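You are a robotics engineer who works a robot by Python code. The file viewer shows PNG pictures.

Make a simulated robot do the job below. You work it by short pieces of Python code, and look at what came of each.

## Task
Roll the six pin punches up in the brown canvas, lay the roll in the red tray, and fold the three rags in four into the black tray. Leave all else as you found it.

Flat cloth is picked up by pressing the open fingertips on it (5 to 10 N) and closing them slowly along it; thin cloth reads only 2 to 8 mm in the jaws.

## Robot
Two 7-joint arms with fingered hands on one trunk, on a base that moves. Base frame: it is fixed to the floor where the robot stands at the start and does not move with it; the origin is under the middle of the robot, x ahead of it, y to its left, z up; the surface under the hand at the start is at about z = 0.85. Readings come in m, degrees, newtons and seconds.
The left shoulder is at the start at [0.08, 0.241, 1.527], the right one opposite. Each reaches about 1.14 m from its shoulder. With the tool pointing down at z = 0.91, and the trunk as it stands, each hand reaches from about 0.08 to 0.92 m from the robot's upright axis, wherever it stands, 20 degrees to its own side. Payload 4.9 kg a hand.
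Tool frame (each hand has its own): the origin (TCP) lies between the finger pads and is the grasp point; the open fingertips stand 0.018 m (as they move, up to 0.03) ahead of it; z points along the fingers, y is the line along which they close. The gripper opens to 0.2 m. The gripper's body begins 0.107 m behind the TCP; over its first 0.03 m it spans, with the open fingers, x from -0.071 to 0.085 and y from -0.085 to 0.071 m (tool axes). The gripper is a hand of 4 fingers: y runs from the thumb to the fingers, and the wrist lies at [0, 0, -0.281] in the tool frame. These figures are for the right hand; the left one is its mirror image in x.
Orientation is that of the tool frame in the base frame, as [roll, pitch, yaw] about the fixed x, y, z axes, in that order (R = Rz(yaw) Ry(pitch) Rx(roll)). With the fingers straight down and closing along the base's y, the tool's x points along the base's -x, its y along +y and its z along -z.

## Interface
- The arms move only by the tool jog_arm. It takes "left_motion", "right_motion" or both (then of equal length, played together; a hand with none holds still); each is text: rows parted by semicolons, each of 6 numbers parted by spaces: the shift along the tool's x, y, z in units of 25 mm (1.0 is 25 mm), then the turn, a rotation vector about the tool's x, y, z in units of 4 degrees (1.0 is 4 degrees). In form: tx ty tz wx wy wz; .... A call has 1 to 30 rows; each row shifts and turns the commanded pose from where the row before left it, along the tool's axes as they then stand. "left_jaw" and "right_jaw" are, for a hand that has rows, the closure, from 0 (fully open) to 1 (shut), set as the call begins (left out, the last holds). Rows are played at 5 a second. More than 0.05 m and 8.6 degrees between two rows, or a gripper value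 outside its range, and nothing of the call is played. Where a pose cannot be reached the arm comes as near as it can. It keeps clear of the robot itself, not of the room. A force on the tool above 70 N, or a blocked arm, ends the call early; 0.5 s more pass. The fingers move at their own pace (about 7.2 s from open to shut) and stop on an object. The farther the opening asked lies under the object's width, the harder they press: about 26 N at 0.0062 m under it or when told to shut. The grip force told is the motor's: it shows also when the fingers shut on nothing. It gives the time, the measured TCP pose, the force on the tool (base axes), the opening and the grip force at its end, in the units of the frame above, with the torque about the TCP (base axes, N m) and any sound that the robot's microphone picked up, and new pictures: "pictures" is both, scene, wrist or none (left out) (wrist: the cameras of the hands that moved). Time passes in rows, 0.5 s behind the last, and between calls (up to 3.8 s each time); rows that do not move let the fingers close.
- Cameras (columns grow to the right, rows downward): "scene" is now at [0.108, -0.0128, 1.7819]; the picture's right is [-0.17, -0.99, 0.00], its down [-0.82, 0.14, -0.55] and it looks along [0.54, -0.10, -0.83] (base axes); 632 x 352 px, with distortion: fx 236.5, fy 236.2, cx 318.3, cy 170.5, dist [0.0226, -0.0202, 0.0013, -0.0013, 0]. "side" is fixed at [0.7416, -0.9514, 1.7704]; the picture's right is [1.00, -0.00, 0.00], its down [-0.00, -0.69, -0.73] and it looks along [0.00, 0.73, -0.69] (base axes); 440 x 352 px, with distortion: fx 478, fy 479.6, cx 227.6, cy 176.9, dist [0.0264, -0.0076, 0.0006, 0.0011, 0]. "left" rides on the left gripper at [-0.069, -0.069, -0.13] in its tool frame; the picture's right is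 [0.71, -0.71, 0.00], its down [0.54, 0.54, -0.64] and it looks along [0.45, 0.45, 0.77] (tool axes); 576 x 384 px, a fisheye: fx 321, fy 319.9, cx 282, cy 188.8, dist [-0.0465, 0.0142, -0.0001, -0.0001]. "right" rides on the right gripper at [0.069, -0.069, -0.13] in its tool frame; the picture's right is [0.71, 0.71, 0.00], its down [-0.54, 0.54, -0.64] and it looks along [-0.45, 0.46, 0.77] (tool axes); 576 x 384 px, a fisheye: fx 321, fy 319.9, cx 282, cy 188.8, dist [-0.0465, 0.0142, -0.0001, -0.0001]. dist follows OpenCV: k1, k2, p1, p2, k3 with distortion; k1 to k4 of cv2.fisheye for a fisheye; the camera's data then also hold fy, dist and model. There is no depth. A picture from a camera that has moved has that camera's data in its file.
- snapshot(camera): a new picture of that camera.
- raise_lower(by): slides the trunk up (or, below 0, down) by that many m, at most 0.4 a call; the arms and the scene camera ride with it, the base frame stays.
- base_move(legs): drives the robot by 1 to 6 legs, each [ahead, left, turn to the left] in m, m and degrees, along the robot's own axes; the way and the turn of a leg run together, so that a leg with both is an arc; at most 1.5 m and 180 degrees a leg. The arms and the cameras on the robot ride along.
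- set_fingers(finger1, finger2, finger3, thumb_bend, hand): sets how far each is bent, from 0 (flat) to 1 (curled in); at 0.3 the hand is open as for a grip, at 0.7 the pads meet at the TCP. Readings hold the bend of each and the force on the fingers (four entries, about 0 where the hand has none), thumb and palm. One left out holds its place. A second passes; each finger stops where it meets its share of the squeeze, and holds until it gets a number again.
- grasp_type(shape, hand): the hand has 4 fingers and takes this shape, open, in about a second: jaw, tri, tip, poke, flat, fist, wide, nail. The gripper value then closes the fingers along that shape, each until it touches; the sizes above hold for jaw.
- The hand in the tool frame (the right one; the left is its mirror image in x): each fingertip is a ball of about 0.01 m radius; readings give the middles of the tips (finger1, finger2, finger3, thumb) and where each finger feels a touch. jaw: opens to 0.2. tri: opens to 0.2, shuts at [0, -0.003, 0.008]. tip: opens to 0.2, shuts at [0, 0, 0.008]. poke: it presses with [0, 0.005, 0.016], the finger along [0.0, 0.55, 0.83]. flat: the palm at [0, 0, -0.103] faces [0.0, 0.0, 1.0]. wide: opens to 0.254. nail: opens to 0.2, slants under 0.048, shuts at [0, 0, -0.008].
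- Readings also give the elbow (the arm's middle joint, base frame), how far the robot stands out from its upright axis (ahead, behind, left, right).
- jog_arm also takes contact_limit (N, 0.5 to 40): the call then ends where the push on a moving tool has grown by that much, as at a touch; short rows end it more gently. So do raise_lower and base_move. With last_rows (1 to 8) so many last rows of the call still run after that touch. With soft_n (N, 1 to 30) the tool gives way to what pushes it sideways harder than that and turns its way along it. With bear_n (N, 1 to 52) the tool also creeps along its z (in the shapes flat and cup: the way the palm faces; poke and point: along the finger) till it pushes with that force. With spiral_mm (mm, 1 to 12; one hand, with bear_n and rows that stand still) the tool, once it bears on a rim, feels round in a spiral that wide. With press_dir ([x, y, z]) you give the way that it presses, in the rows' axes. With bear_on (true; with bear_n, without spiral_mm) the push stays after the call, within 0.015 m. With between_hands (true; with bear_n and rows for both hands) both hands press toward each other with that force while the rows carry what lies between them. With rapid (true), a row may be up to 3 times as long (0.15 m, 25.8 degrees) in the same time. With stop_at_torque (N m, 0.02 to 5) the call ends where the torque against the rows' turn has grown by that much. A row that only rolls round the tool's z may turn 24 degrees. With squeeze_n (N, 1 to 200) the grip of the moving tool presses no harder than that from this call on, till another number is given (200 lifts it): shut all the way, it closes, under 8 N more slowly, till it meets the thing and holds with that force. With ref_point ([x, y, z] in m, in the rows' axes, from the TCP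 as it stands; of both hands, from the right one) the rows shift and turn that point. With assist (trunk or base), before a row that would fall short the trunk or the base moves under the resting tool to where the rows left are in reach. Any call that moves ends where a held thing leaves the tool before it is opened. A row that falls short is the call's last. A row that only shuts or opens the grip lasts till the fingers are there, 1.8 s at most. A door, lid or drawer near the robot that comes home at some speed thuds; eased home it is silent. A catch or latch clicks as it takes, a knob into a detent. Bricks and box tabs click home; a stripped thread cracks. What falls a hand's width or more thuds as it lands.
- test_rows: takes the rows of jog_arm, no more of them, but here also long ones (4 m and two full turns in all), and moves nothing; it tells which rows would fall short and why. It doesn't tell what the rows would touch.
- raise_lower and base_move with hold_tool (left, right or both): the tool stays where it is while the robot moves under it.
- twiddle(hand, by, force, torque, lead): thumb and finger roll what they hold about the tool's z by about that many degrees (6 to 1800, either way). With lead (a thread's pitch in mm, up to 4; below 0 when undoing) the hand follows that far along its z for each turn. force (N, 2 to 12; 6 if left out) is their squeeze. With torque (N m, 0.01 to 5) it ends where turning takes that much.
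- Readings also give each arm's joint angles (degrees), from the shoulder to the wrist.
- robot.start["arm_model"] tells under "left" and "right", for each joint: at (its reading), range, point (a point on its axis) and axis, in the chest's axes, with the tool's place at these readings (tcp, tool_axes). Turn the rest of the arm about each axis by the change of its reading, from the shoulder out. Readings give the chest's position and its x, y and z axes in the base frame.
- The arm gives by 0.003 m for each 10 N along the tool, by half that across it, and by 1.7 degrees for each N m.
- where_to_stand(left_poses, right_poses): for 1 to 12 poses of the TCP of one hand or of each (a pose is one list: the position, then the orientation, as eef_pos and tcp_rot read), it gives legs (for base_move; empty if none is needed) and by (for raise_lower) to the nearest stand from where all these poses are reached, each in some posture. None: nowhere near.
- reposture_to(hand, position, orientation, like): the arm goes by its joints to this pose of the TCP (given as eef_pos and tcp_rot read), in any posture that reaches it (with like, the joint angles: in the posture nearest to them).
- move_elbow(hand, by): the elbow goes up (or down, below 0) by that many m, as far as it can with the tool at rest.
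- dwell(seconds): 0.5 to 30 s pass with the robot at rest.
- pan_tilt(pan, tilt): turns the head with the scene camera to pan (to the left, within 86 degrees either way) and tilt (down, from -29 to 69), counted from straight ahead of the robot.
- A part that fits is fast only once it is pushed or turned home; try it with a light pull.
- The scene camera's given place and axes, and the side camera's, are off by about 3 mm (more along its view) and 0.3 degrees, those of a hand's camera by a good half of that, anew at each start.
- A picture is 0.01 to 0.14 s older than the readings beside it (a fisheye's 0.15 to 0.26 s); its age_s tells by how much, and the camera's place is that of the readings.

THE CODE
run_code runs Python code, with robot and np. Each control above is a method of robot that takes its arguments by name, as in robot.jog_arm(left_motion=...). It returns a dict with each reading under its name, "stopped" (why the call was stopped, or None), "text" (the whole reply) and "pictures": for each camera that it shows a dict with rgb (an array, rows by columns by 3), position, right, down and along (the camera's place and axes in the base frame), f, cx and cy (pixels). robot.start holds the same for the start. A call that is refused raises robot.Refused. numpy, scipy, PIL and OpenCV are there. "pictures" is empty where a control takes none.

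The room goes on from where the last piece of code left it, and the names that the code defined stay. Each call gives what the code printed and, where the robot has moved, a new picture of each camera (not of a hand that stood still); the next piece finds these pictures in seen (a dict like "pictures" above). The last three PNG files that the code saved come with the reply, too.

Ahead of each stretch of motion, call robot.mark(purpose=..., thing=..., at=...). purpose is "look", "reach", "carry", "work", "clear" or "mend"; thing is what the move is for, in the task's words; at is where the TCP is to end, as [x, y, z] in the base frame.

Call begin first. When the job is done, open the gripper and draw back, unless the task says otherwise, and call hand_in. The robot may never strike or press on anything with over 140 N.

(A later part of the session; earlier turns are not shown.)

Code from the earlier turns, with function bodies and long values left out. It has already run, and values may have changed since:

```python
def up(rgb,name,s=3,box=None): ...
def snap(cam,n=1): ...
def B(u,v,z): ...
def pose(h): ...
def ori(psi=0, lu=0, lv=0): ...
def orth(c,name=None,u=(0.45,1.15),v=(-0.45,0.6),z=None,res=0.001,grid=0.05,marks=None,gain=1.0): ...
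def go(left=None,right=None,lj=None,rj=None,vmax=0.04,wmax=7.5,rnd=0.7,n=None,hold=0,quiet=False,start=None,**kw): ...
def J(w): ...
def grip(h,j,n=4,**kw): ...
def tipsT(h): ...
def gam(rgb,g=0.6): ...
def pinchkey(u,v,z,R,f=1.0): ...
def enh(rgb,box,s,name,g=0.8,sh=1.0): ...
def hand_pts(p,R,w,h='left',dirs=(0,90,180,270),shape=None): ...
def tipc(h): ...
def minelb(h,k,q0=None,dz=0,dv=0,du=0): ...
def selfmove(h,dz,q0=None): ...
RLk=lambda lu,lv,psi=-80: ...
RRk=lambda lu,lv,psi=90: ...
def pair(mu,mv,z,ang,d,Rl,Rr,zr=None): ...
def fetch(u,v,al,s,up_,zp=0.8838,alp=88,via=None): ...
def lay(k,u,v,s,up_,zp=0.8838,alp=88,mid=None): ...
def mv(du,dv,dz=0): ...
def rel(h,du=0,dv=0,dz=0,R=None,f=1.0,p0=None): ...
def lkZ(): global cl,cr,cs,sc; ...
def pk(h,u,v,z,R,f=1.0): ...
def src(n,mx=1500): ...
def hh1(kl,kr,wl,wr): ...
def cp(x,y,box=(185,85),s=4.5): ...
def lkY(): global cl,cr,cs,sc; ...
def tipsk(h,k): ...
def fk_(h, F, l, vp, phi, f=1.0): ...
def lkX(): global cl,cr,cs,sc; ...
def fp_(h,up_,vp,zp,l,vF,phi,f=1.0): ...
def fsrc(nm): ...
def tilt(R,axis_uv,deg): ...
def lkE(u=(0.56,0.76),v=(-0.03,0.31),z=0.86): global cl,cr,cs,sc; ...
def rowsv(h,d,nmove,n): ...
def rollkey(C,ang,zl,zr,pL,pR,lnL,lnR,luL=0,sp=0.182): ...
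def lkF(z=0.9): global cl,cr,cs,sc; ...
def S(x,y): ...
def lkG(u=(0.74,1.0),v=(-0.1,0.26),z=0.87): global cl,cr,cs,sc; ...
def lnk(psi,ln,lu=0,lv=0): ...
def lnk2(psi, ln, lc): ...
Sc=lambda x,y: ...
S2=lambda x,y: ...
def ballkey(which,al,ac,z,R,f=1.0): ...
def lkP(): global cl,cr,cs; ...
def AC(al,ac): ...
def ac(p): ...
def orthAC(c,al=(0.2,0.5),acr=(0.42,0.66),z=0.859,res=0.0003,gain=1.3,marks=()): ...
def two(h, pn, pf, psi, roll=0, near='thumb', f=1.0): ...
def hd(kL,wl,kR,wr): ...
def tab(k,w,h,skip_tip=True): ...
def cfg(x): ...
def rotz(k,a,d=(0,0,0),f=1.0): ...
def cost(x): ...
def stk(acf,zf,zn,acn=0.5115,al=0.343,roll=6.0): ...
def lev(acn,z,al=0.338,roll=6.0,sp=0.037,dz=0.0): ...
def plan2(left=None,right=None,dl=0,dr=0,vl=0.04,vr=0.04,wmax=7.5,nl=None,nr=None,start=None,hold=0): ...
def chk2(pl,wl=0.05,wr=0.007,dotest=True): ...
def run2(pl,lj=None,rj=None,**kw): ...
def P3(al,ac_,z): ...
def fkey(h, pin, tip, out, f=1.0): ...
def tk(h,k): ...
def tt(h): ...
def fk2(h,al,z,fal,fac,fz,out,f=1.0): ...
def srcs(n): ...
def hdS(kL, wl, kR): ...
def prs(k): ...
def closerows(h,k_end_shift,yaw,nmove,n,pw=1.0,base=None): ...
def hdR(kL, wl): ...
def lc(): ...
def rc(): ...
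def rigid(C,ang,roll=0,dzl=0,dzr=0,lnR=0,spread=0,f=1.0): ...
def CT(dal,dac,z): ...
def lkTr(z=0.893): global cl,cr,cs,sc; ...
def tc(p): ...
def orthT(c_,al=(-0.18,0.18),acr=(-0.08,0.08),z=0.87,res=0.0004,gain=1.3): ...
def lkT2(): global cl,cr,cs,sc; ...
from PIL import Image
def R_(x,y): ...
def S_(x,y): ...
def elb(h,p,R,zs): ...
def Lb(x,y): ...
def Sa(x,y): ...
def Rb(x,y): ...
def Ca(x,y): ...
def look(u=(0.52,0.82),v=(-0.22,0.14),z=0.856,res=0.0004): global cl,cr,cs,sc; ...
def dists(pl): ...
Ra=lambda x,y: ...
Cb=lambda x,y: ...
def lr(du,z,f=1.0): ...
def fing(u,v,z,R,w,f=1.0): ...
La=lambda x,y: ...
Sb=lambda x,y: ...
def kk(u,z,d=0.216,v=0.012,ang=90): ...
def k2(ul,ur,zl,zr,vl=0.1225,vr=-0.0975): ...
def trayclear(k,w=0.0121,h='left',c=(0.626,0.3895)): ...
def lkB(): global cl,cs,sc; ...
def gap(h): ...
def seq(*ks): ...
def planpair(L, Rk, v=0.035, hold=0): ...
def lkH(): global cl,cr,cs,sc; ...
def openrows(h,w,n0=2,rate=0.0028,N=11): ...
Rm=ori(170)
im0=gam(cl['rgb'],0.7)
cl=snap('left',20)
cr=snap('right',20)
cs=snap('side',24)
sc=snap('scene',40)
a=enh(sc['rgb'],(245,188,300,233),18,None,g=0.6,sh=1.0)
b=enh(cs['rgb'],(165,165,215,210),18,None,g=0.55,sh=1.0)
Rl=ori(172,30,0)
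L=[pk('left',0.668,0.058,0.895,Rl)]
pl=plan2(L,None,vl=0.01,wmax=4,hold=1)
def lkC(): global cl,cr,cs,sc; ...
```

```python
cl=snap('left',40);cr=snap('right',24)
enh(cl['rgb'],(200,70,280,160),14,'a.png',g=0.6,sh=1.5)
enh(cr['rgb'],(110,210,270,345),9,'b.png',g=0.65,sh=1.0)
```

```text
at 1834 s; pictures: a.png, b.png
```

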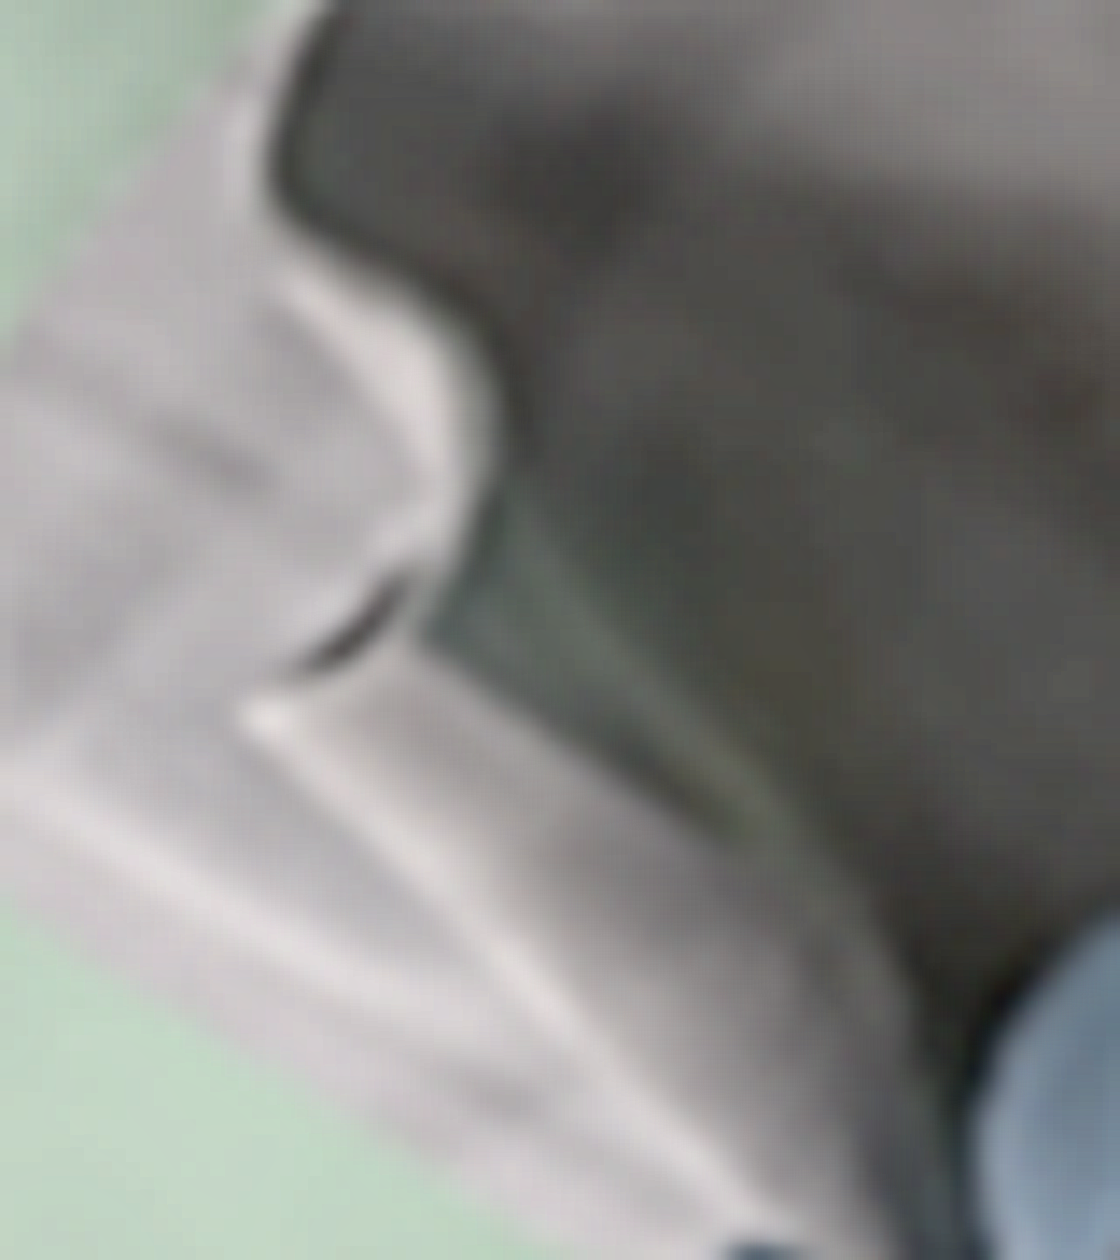

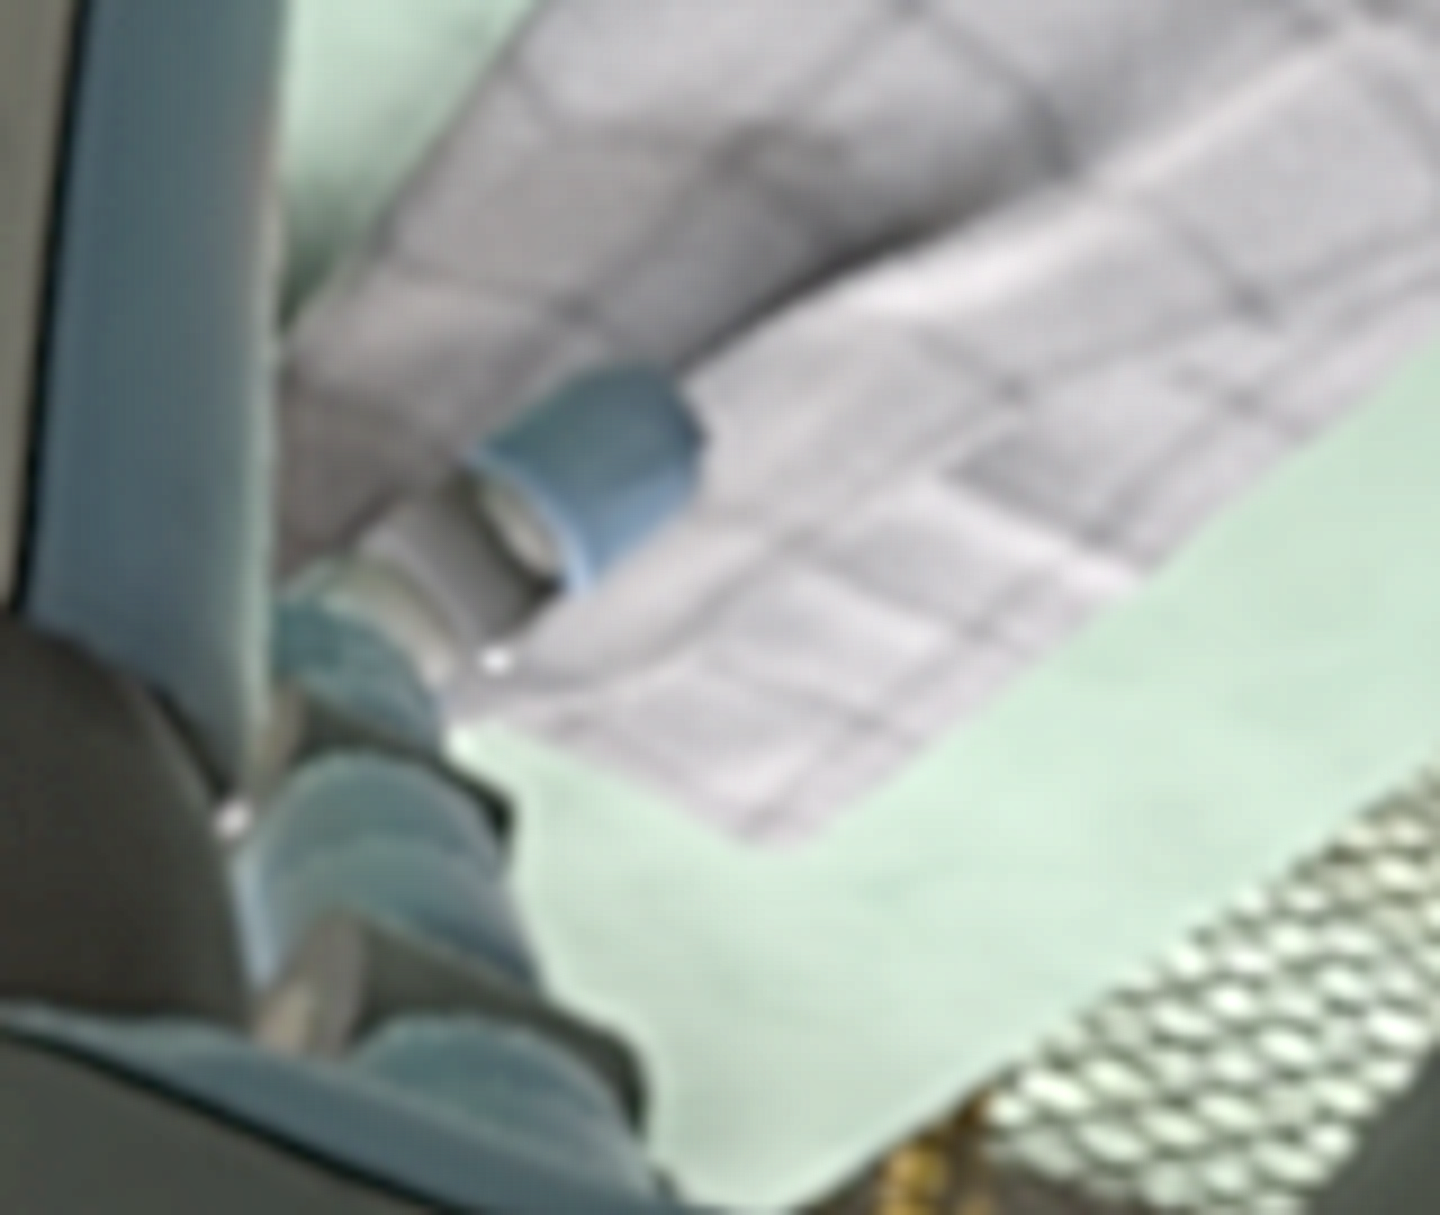

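```python
L=[pk('left',0.642,0.06,0.893,ori(172,16,0)),pk('left',0.612,0.062,0.880,ori(174,3,0)),pk('left',0.614,0.062,0.865,ori(175),0.6)]
pl=plan2(L,None,vl=0.012,wmax=5,hold=1)
robot.mark(purpose='mend',thing='grey rag',at=[float(x) for x in L[-1][0]])
r=run2(pl)
print('gap',gap('left'),tipsT('left'))
lkC()
```

```text
t 1836.0 stopped None
left uvz [0.618  0.0616 0.876 ] psi,lu,lv [174.9  -0.1   0.3] F [0.3, -1.9, -0.6] w 0.0 grip 25.9 ff [0.0, 0.0, 0.0, 0.1, 0.0, 0.0] 
    elbow [0.3782 0.3462 1.35  ] q [42.1, 63.9, -123.6, 100.3, 55.0, -65.4, -129.3]
    err left [-0.0012  0.     -0.0001] 0.33 rows 11
    ['stops so far: 1']
gap 0.0189 [array([0.6291, 0.1769, 0.869 ]), array([0.6034, 0.0627, 0.8642]), array([ 0.6081, -0.0528,  0.8701]), array([0.6222, 0.0612, 0.8655])]
at 1836 s; pictures: scene, left, side, a.png, b.png, c.png
```

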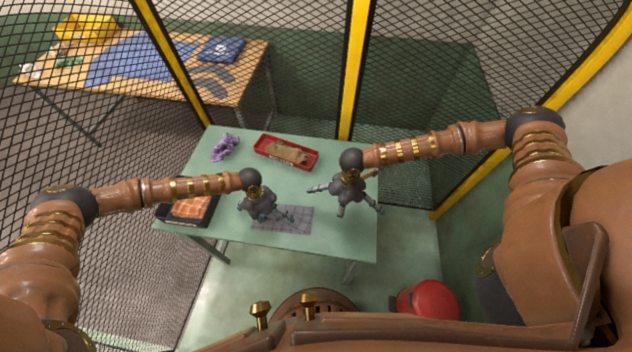

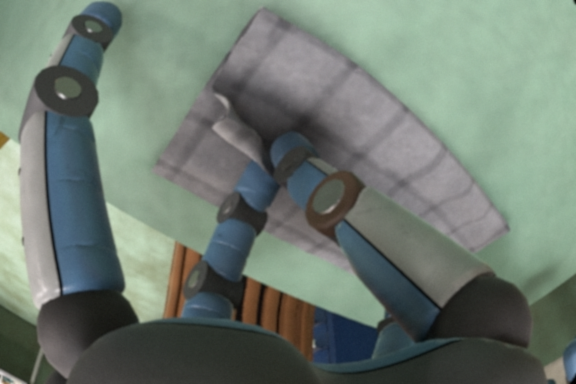

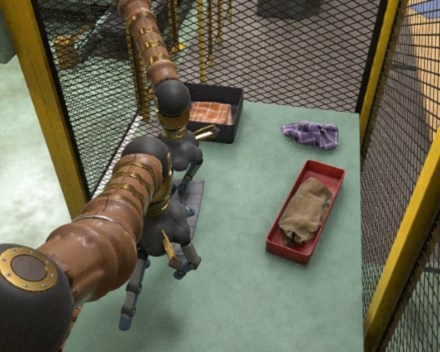

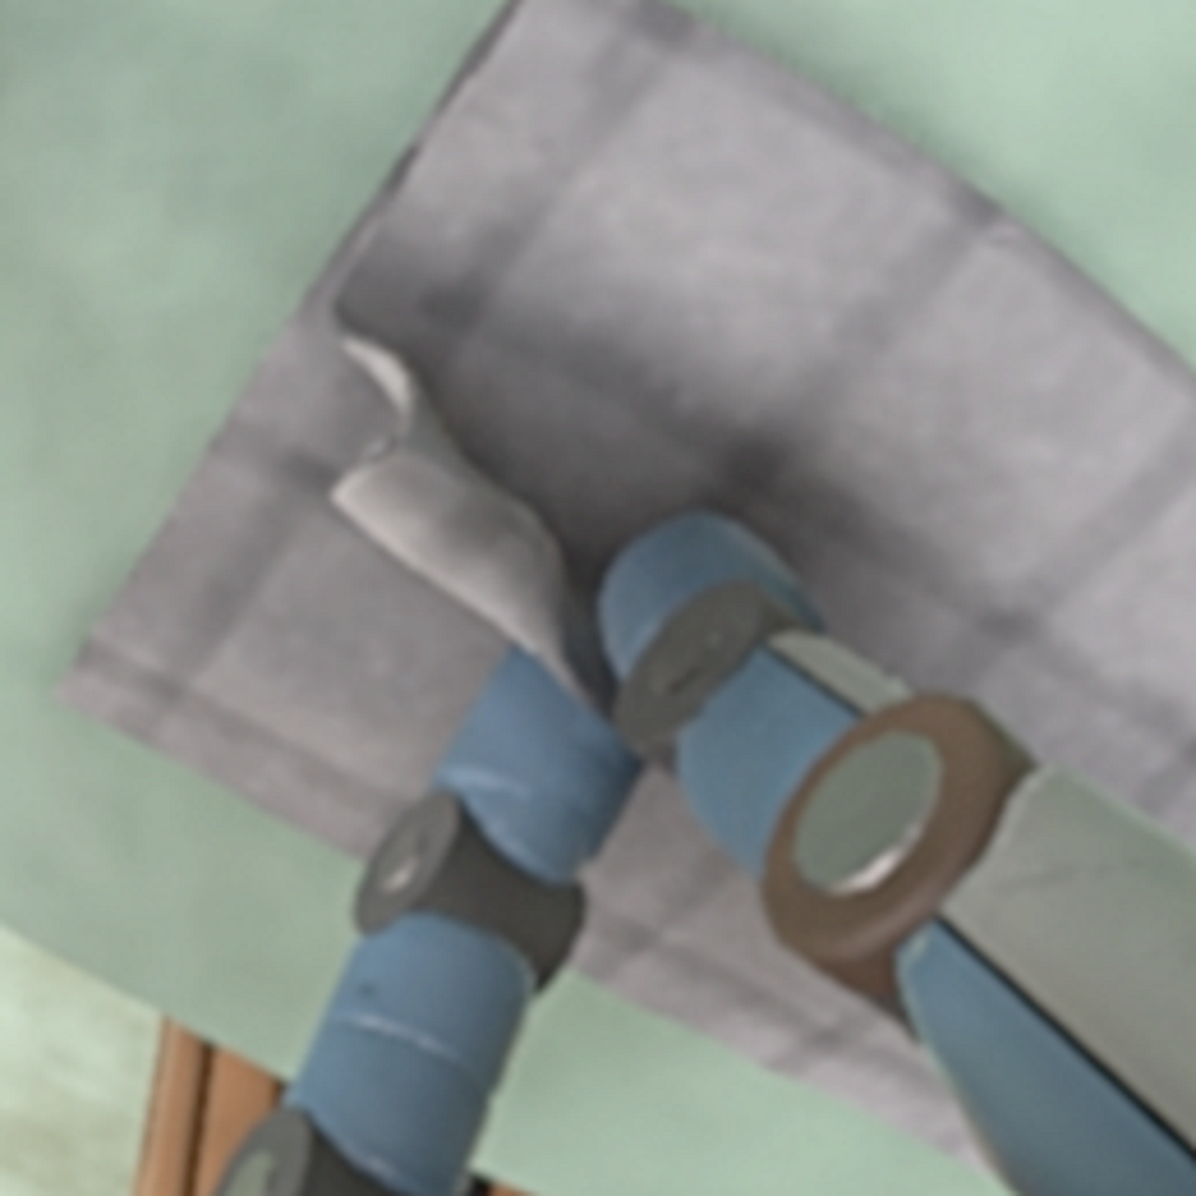

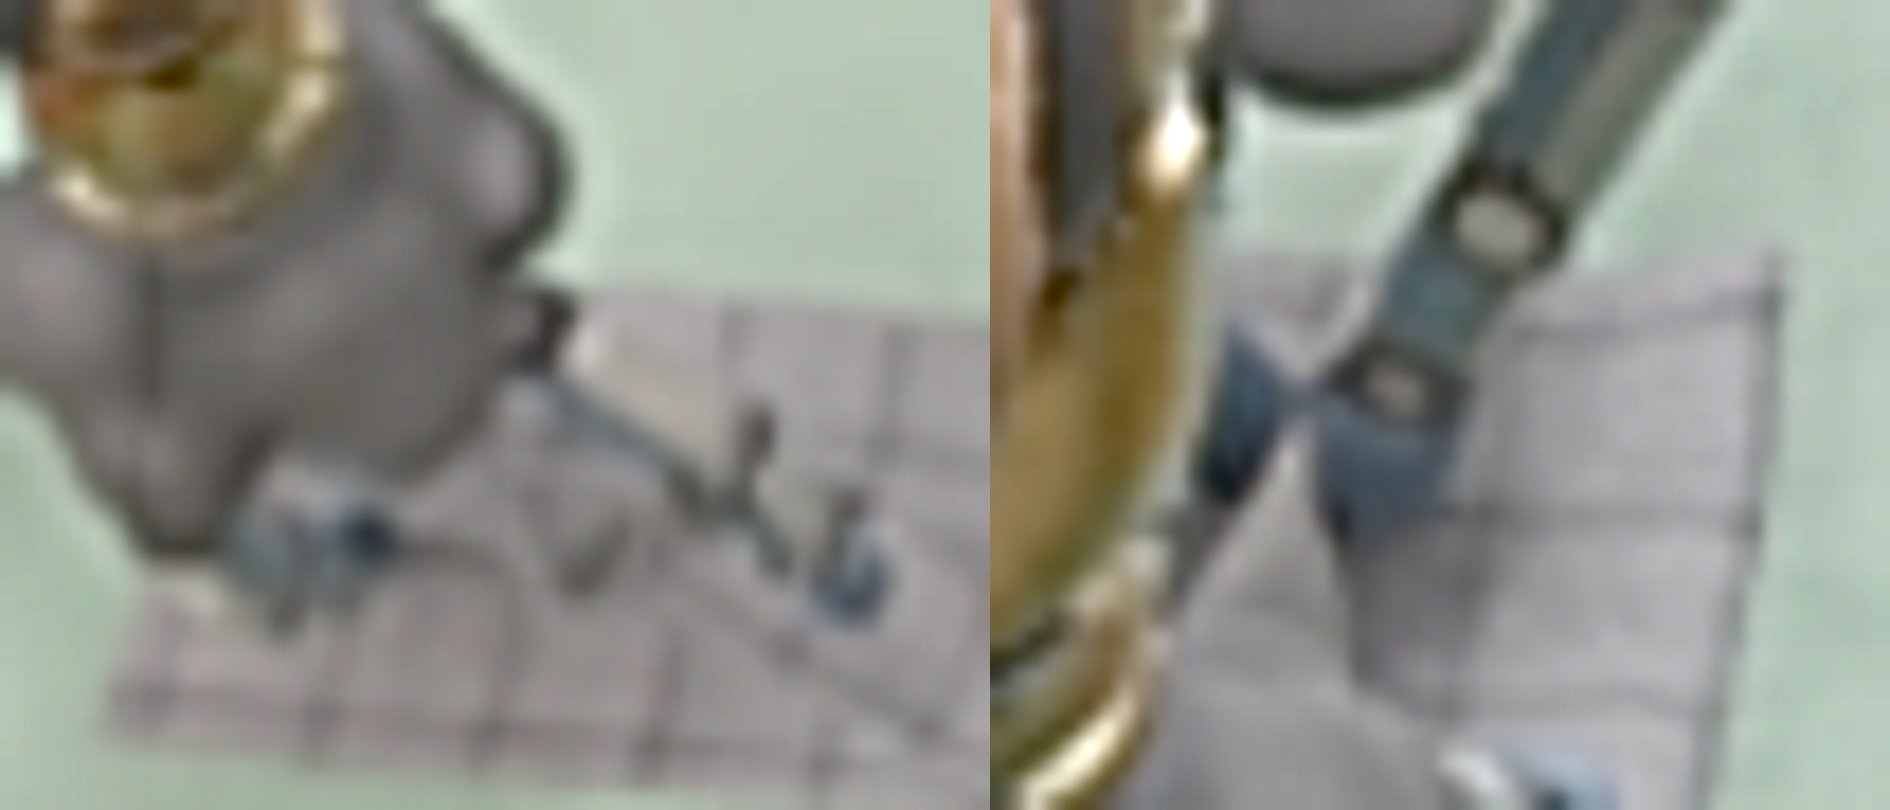

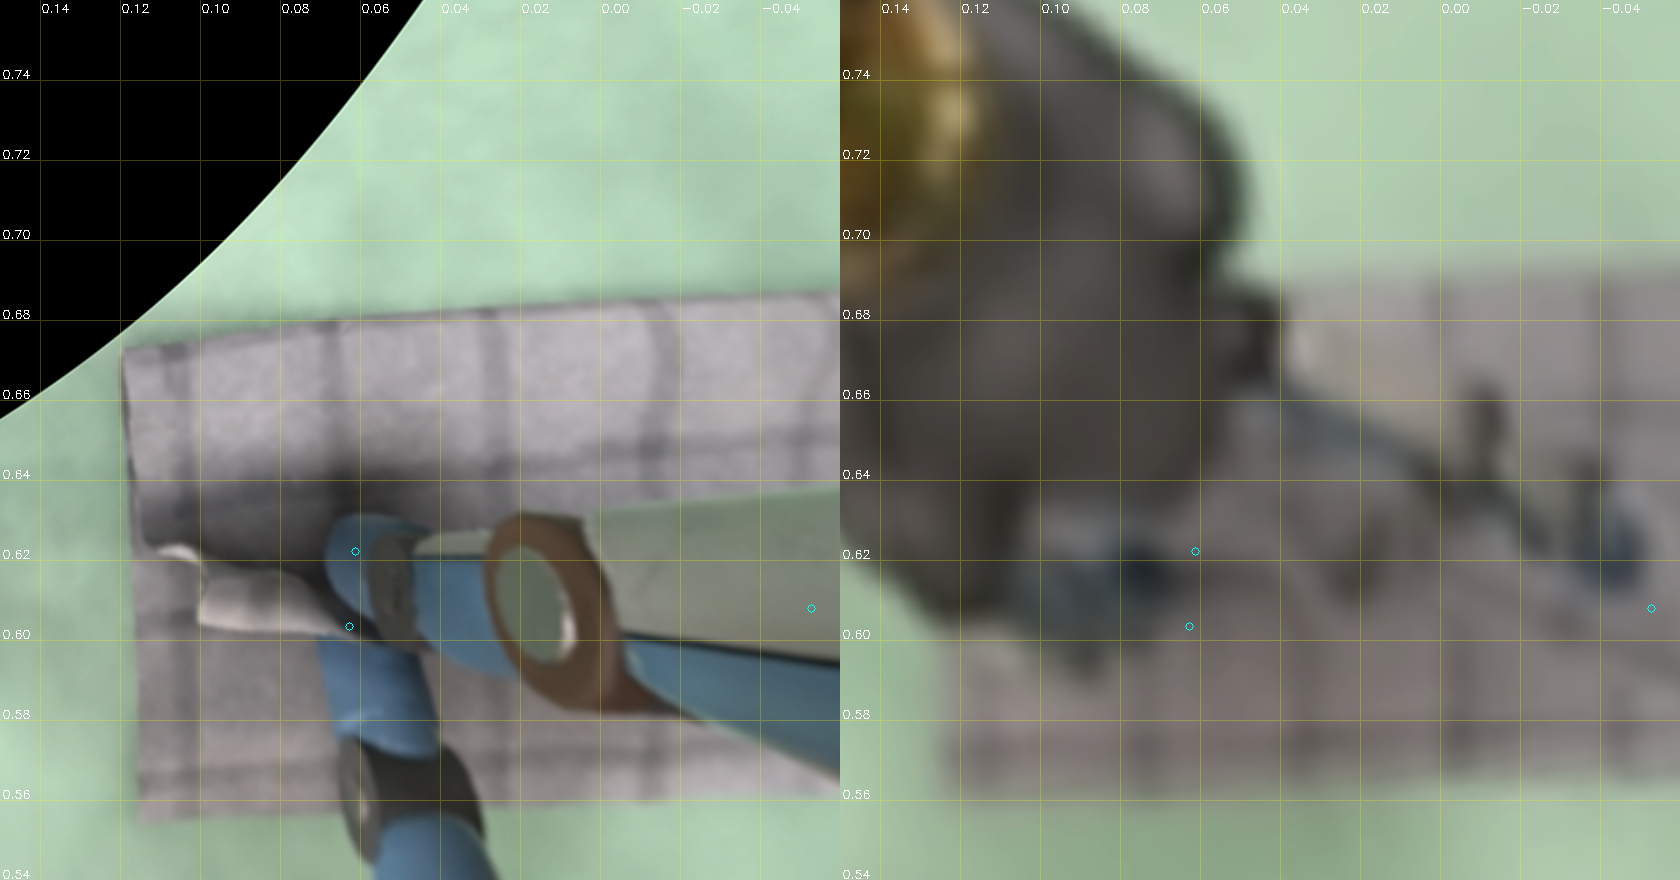

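```python
L=[pk('left',0.630,0.061,0.885,ori(175,8,0)),pk('left',0.645,0.060,0.909,ori(175,22,0))]
pl=plan2(L,None,vl=0.012,wmax=5,hold=1)
chk2(pl,wl=0.06,wr=0.053,dotest=False)
robot.mark(purpose='mend',thing='grey rag',at=[float(x) for x in L[-1][0]])
r=run2(pl)
print('gap',gap('left'),tipsT('left'))
lkC()
```

```text
hand-hand [99, 90, 79, 69, 60, 53, 49, 49]
left black,red,table,lf,bf [ 71.6 148.   13.8 347.6 315.7] [0 6 0 0 6]
   elbow v 0.28 0.341 q [  27.   65. -112.   78.   83.  -82. -147.]
t 1838.0 stopped None
left uvz [0.6549 0.0598 0.9178] psi,lu,lv [175.1  21.9  -0. ] F [-0.6, -1.0, -0.3] w 0.0 grip 25.8 ff [0.0, 0.0, 0.0, 0.1, 0.1, 0.1] 
    elbow [0.4605 0.2849 1.367 ] q [27.8, 65.5, -112.4, 79.6, 82.5, -81.8, -145.7]
    err left [0.0008 0.0002 0.0004] 0.15 rows 8
    ['stops so far: 1']
gap 0.0189 [array([0.6624, 0.1752, 0.908 ]), array([0.6369, 0.0609, 0.9123]), array([ 0.6435, -0.0546,  0.9153]), array([0.6548, 0.0594, 0.9065])]
at 1838 s; pictures: scene, left, side, a.png, b.png, c.png
```

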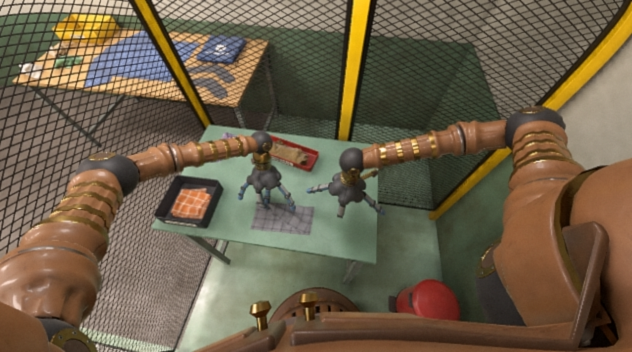

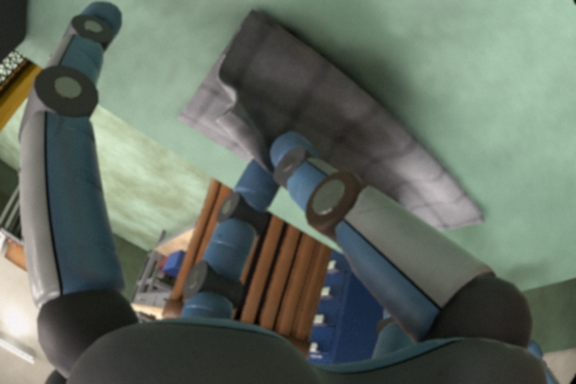

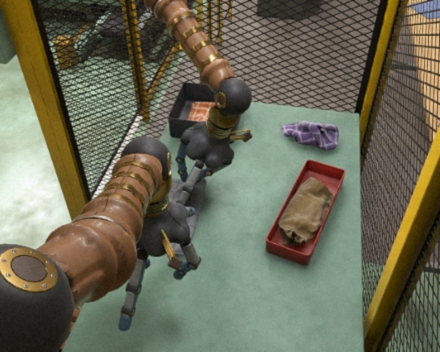

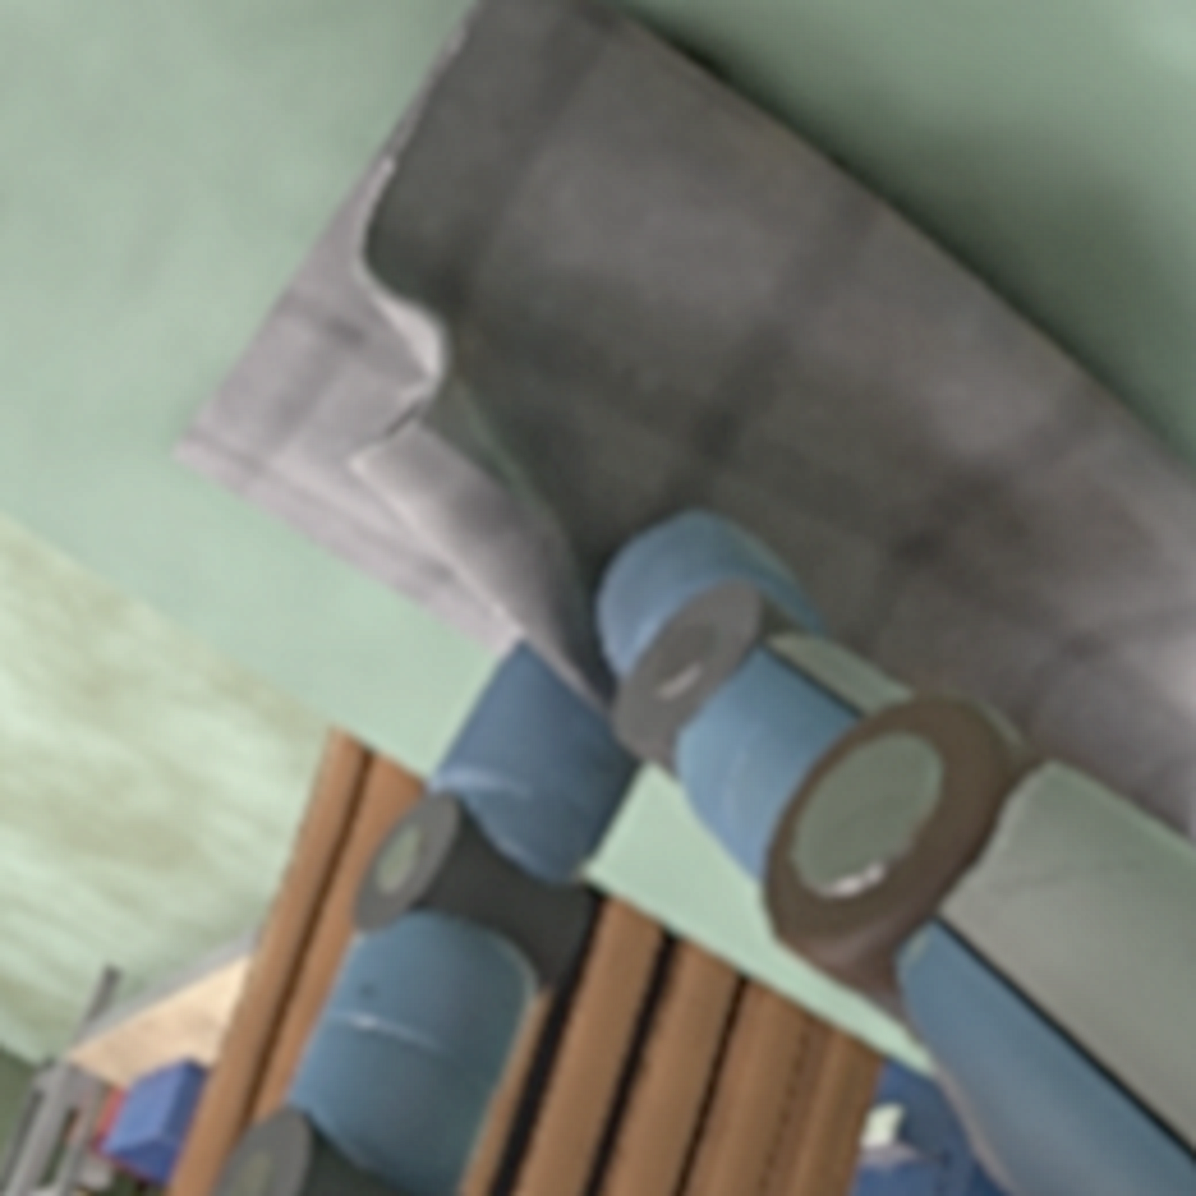

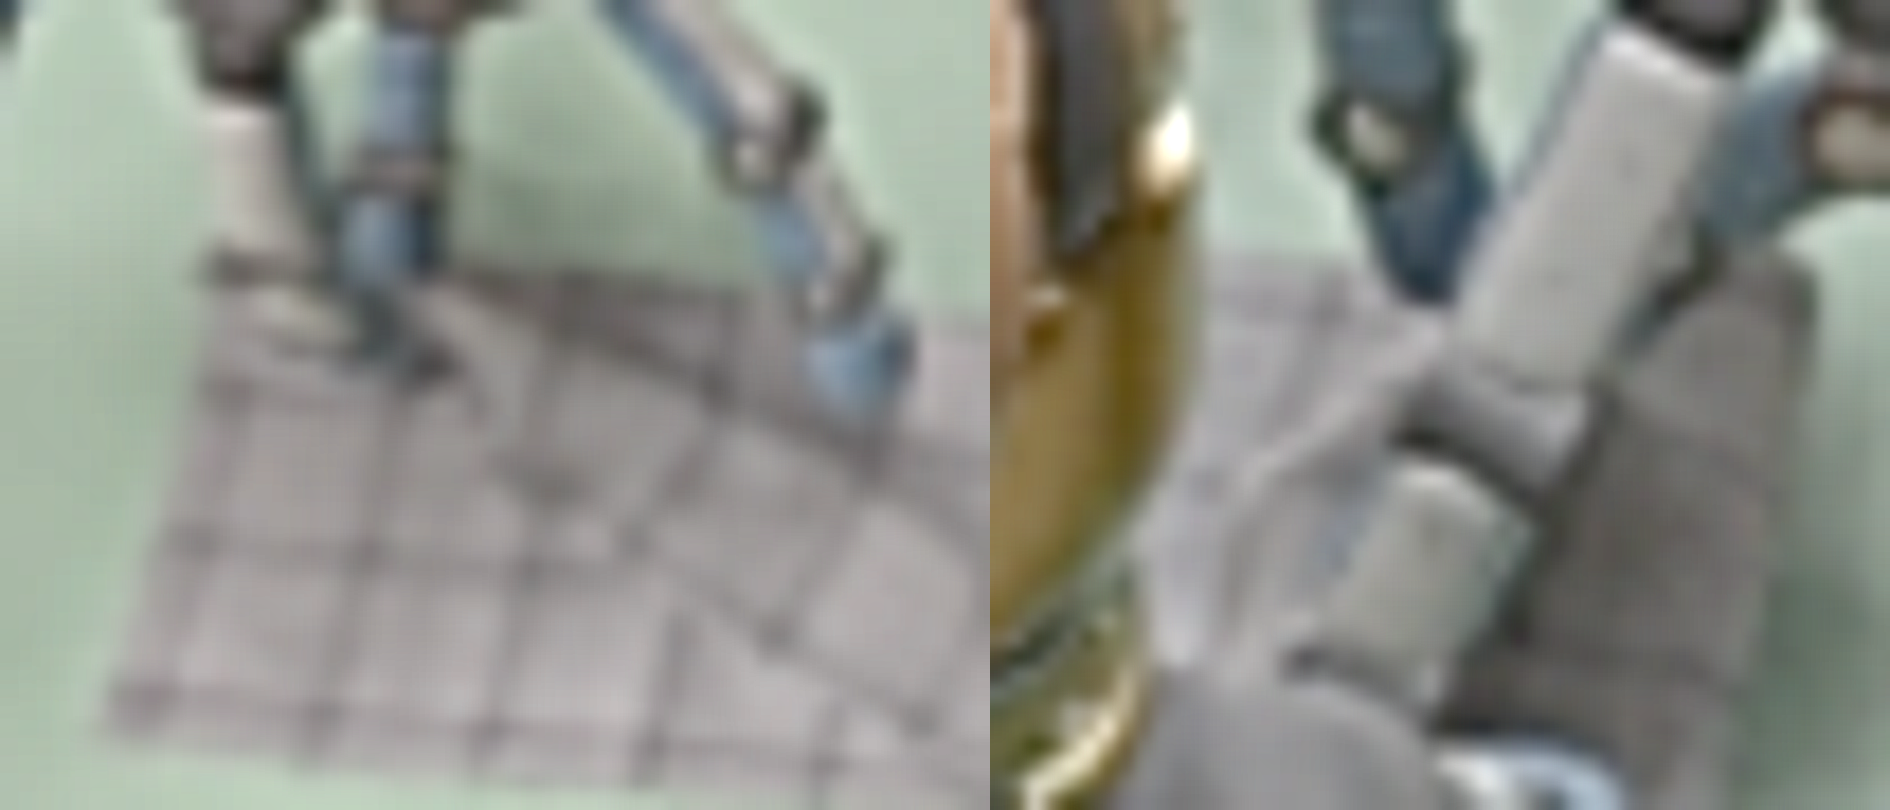

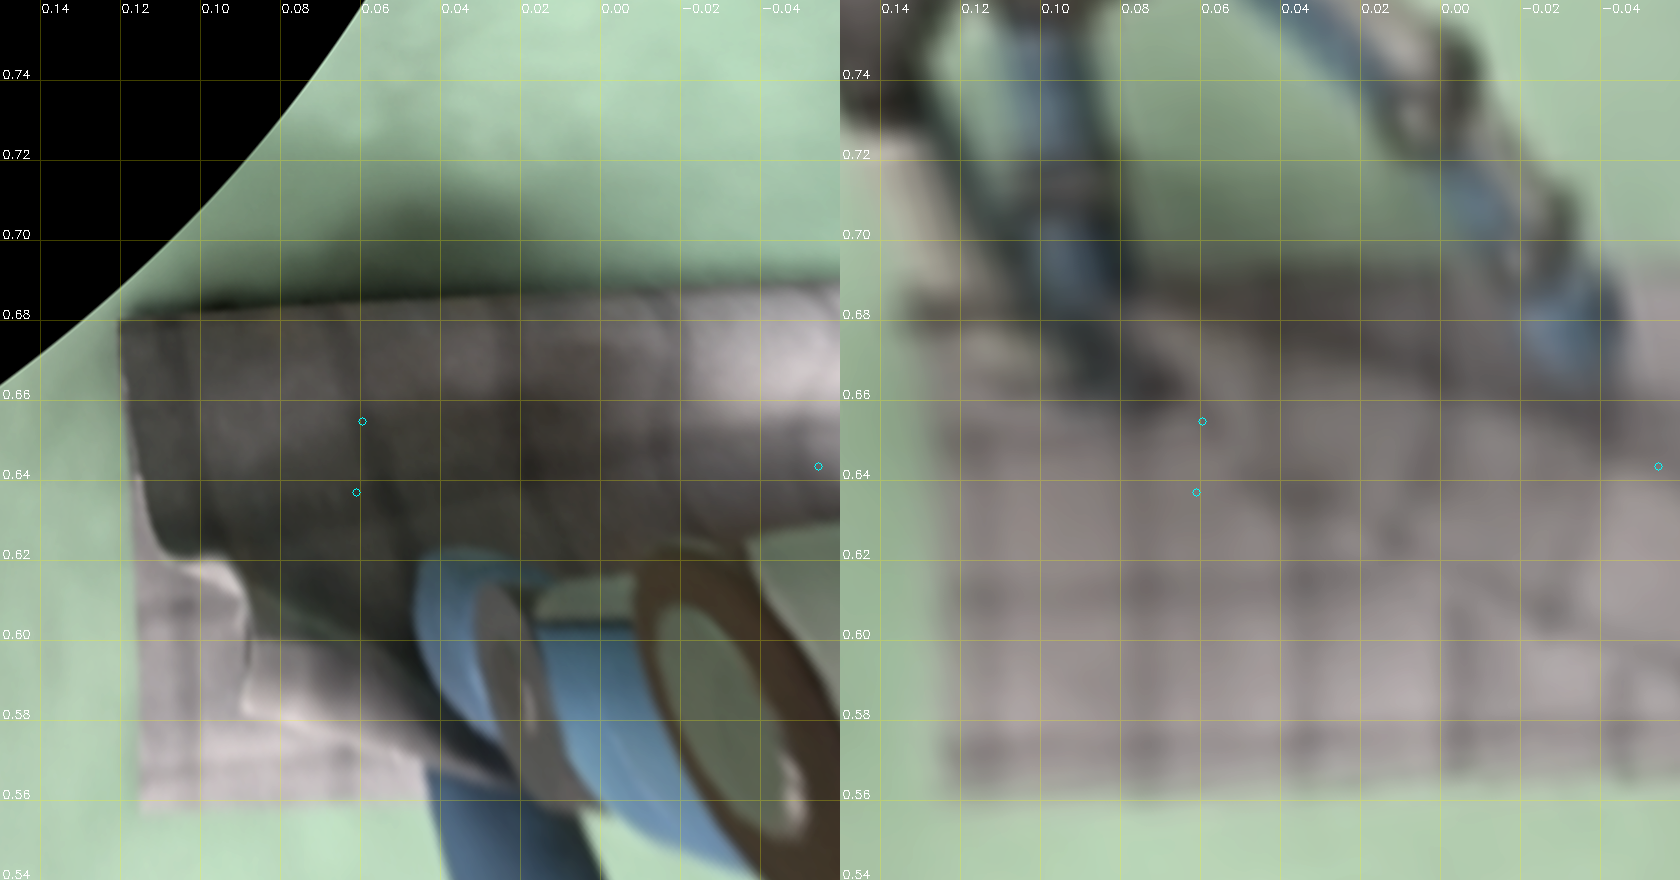

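```python
robot.mark(purpose='mend',thing='grey rag',at=[float(x) for x in pose('left')[0]])
r=grip('left',J(0.05),10)
lkC()
```

```text
t 1840.9 stopped None
left uvz [0.6549 0.0596 0.9177] psi,lu,lv [175.1  21.9  -0. ] F [-0.6, -1.0, -0.3] w 0.0498 grip 0.2 ff [0.1, 0.0, 0.0, 0.1, 0.0, 0.0] 
    elbow [0.4605 0.2849 1.367 ] q [27.8, 65.5, -112.4, 79.6, 82.5, -81.8, -145.7]
   tips [[-0.1463, -0.001, -0.0126], [-0.0007, 0.035, 0.0076], [0.1458, -0.0001, -0.013], [-0.0004, -0.0352, 0.008]]
at 1841 s; pictures: scene, left, side, a.png, b.png, c.png
```

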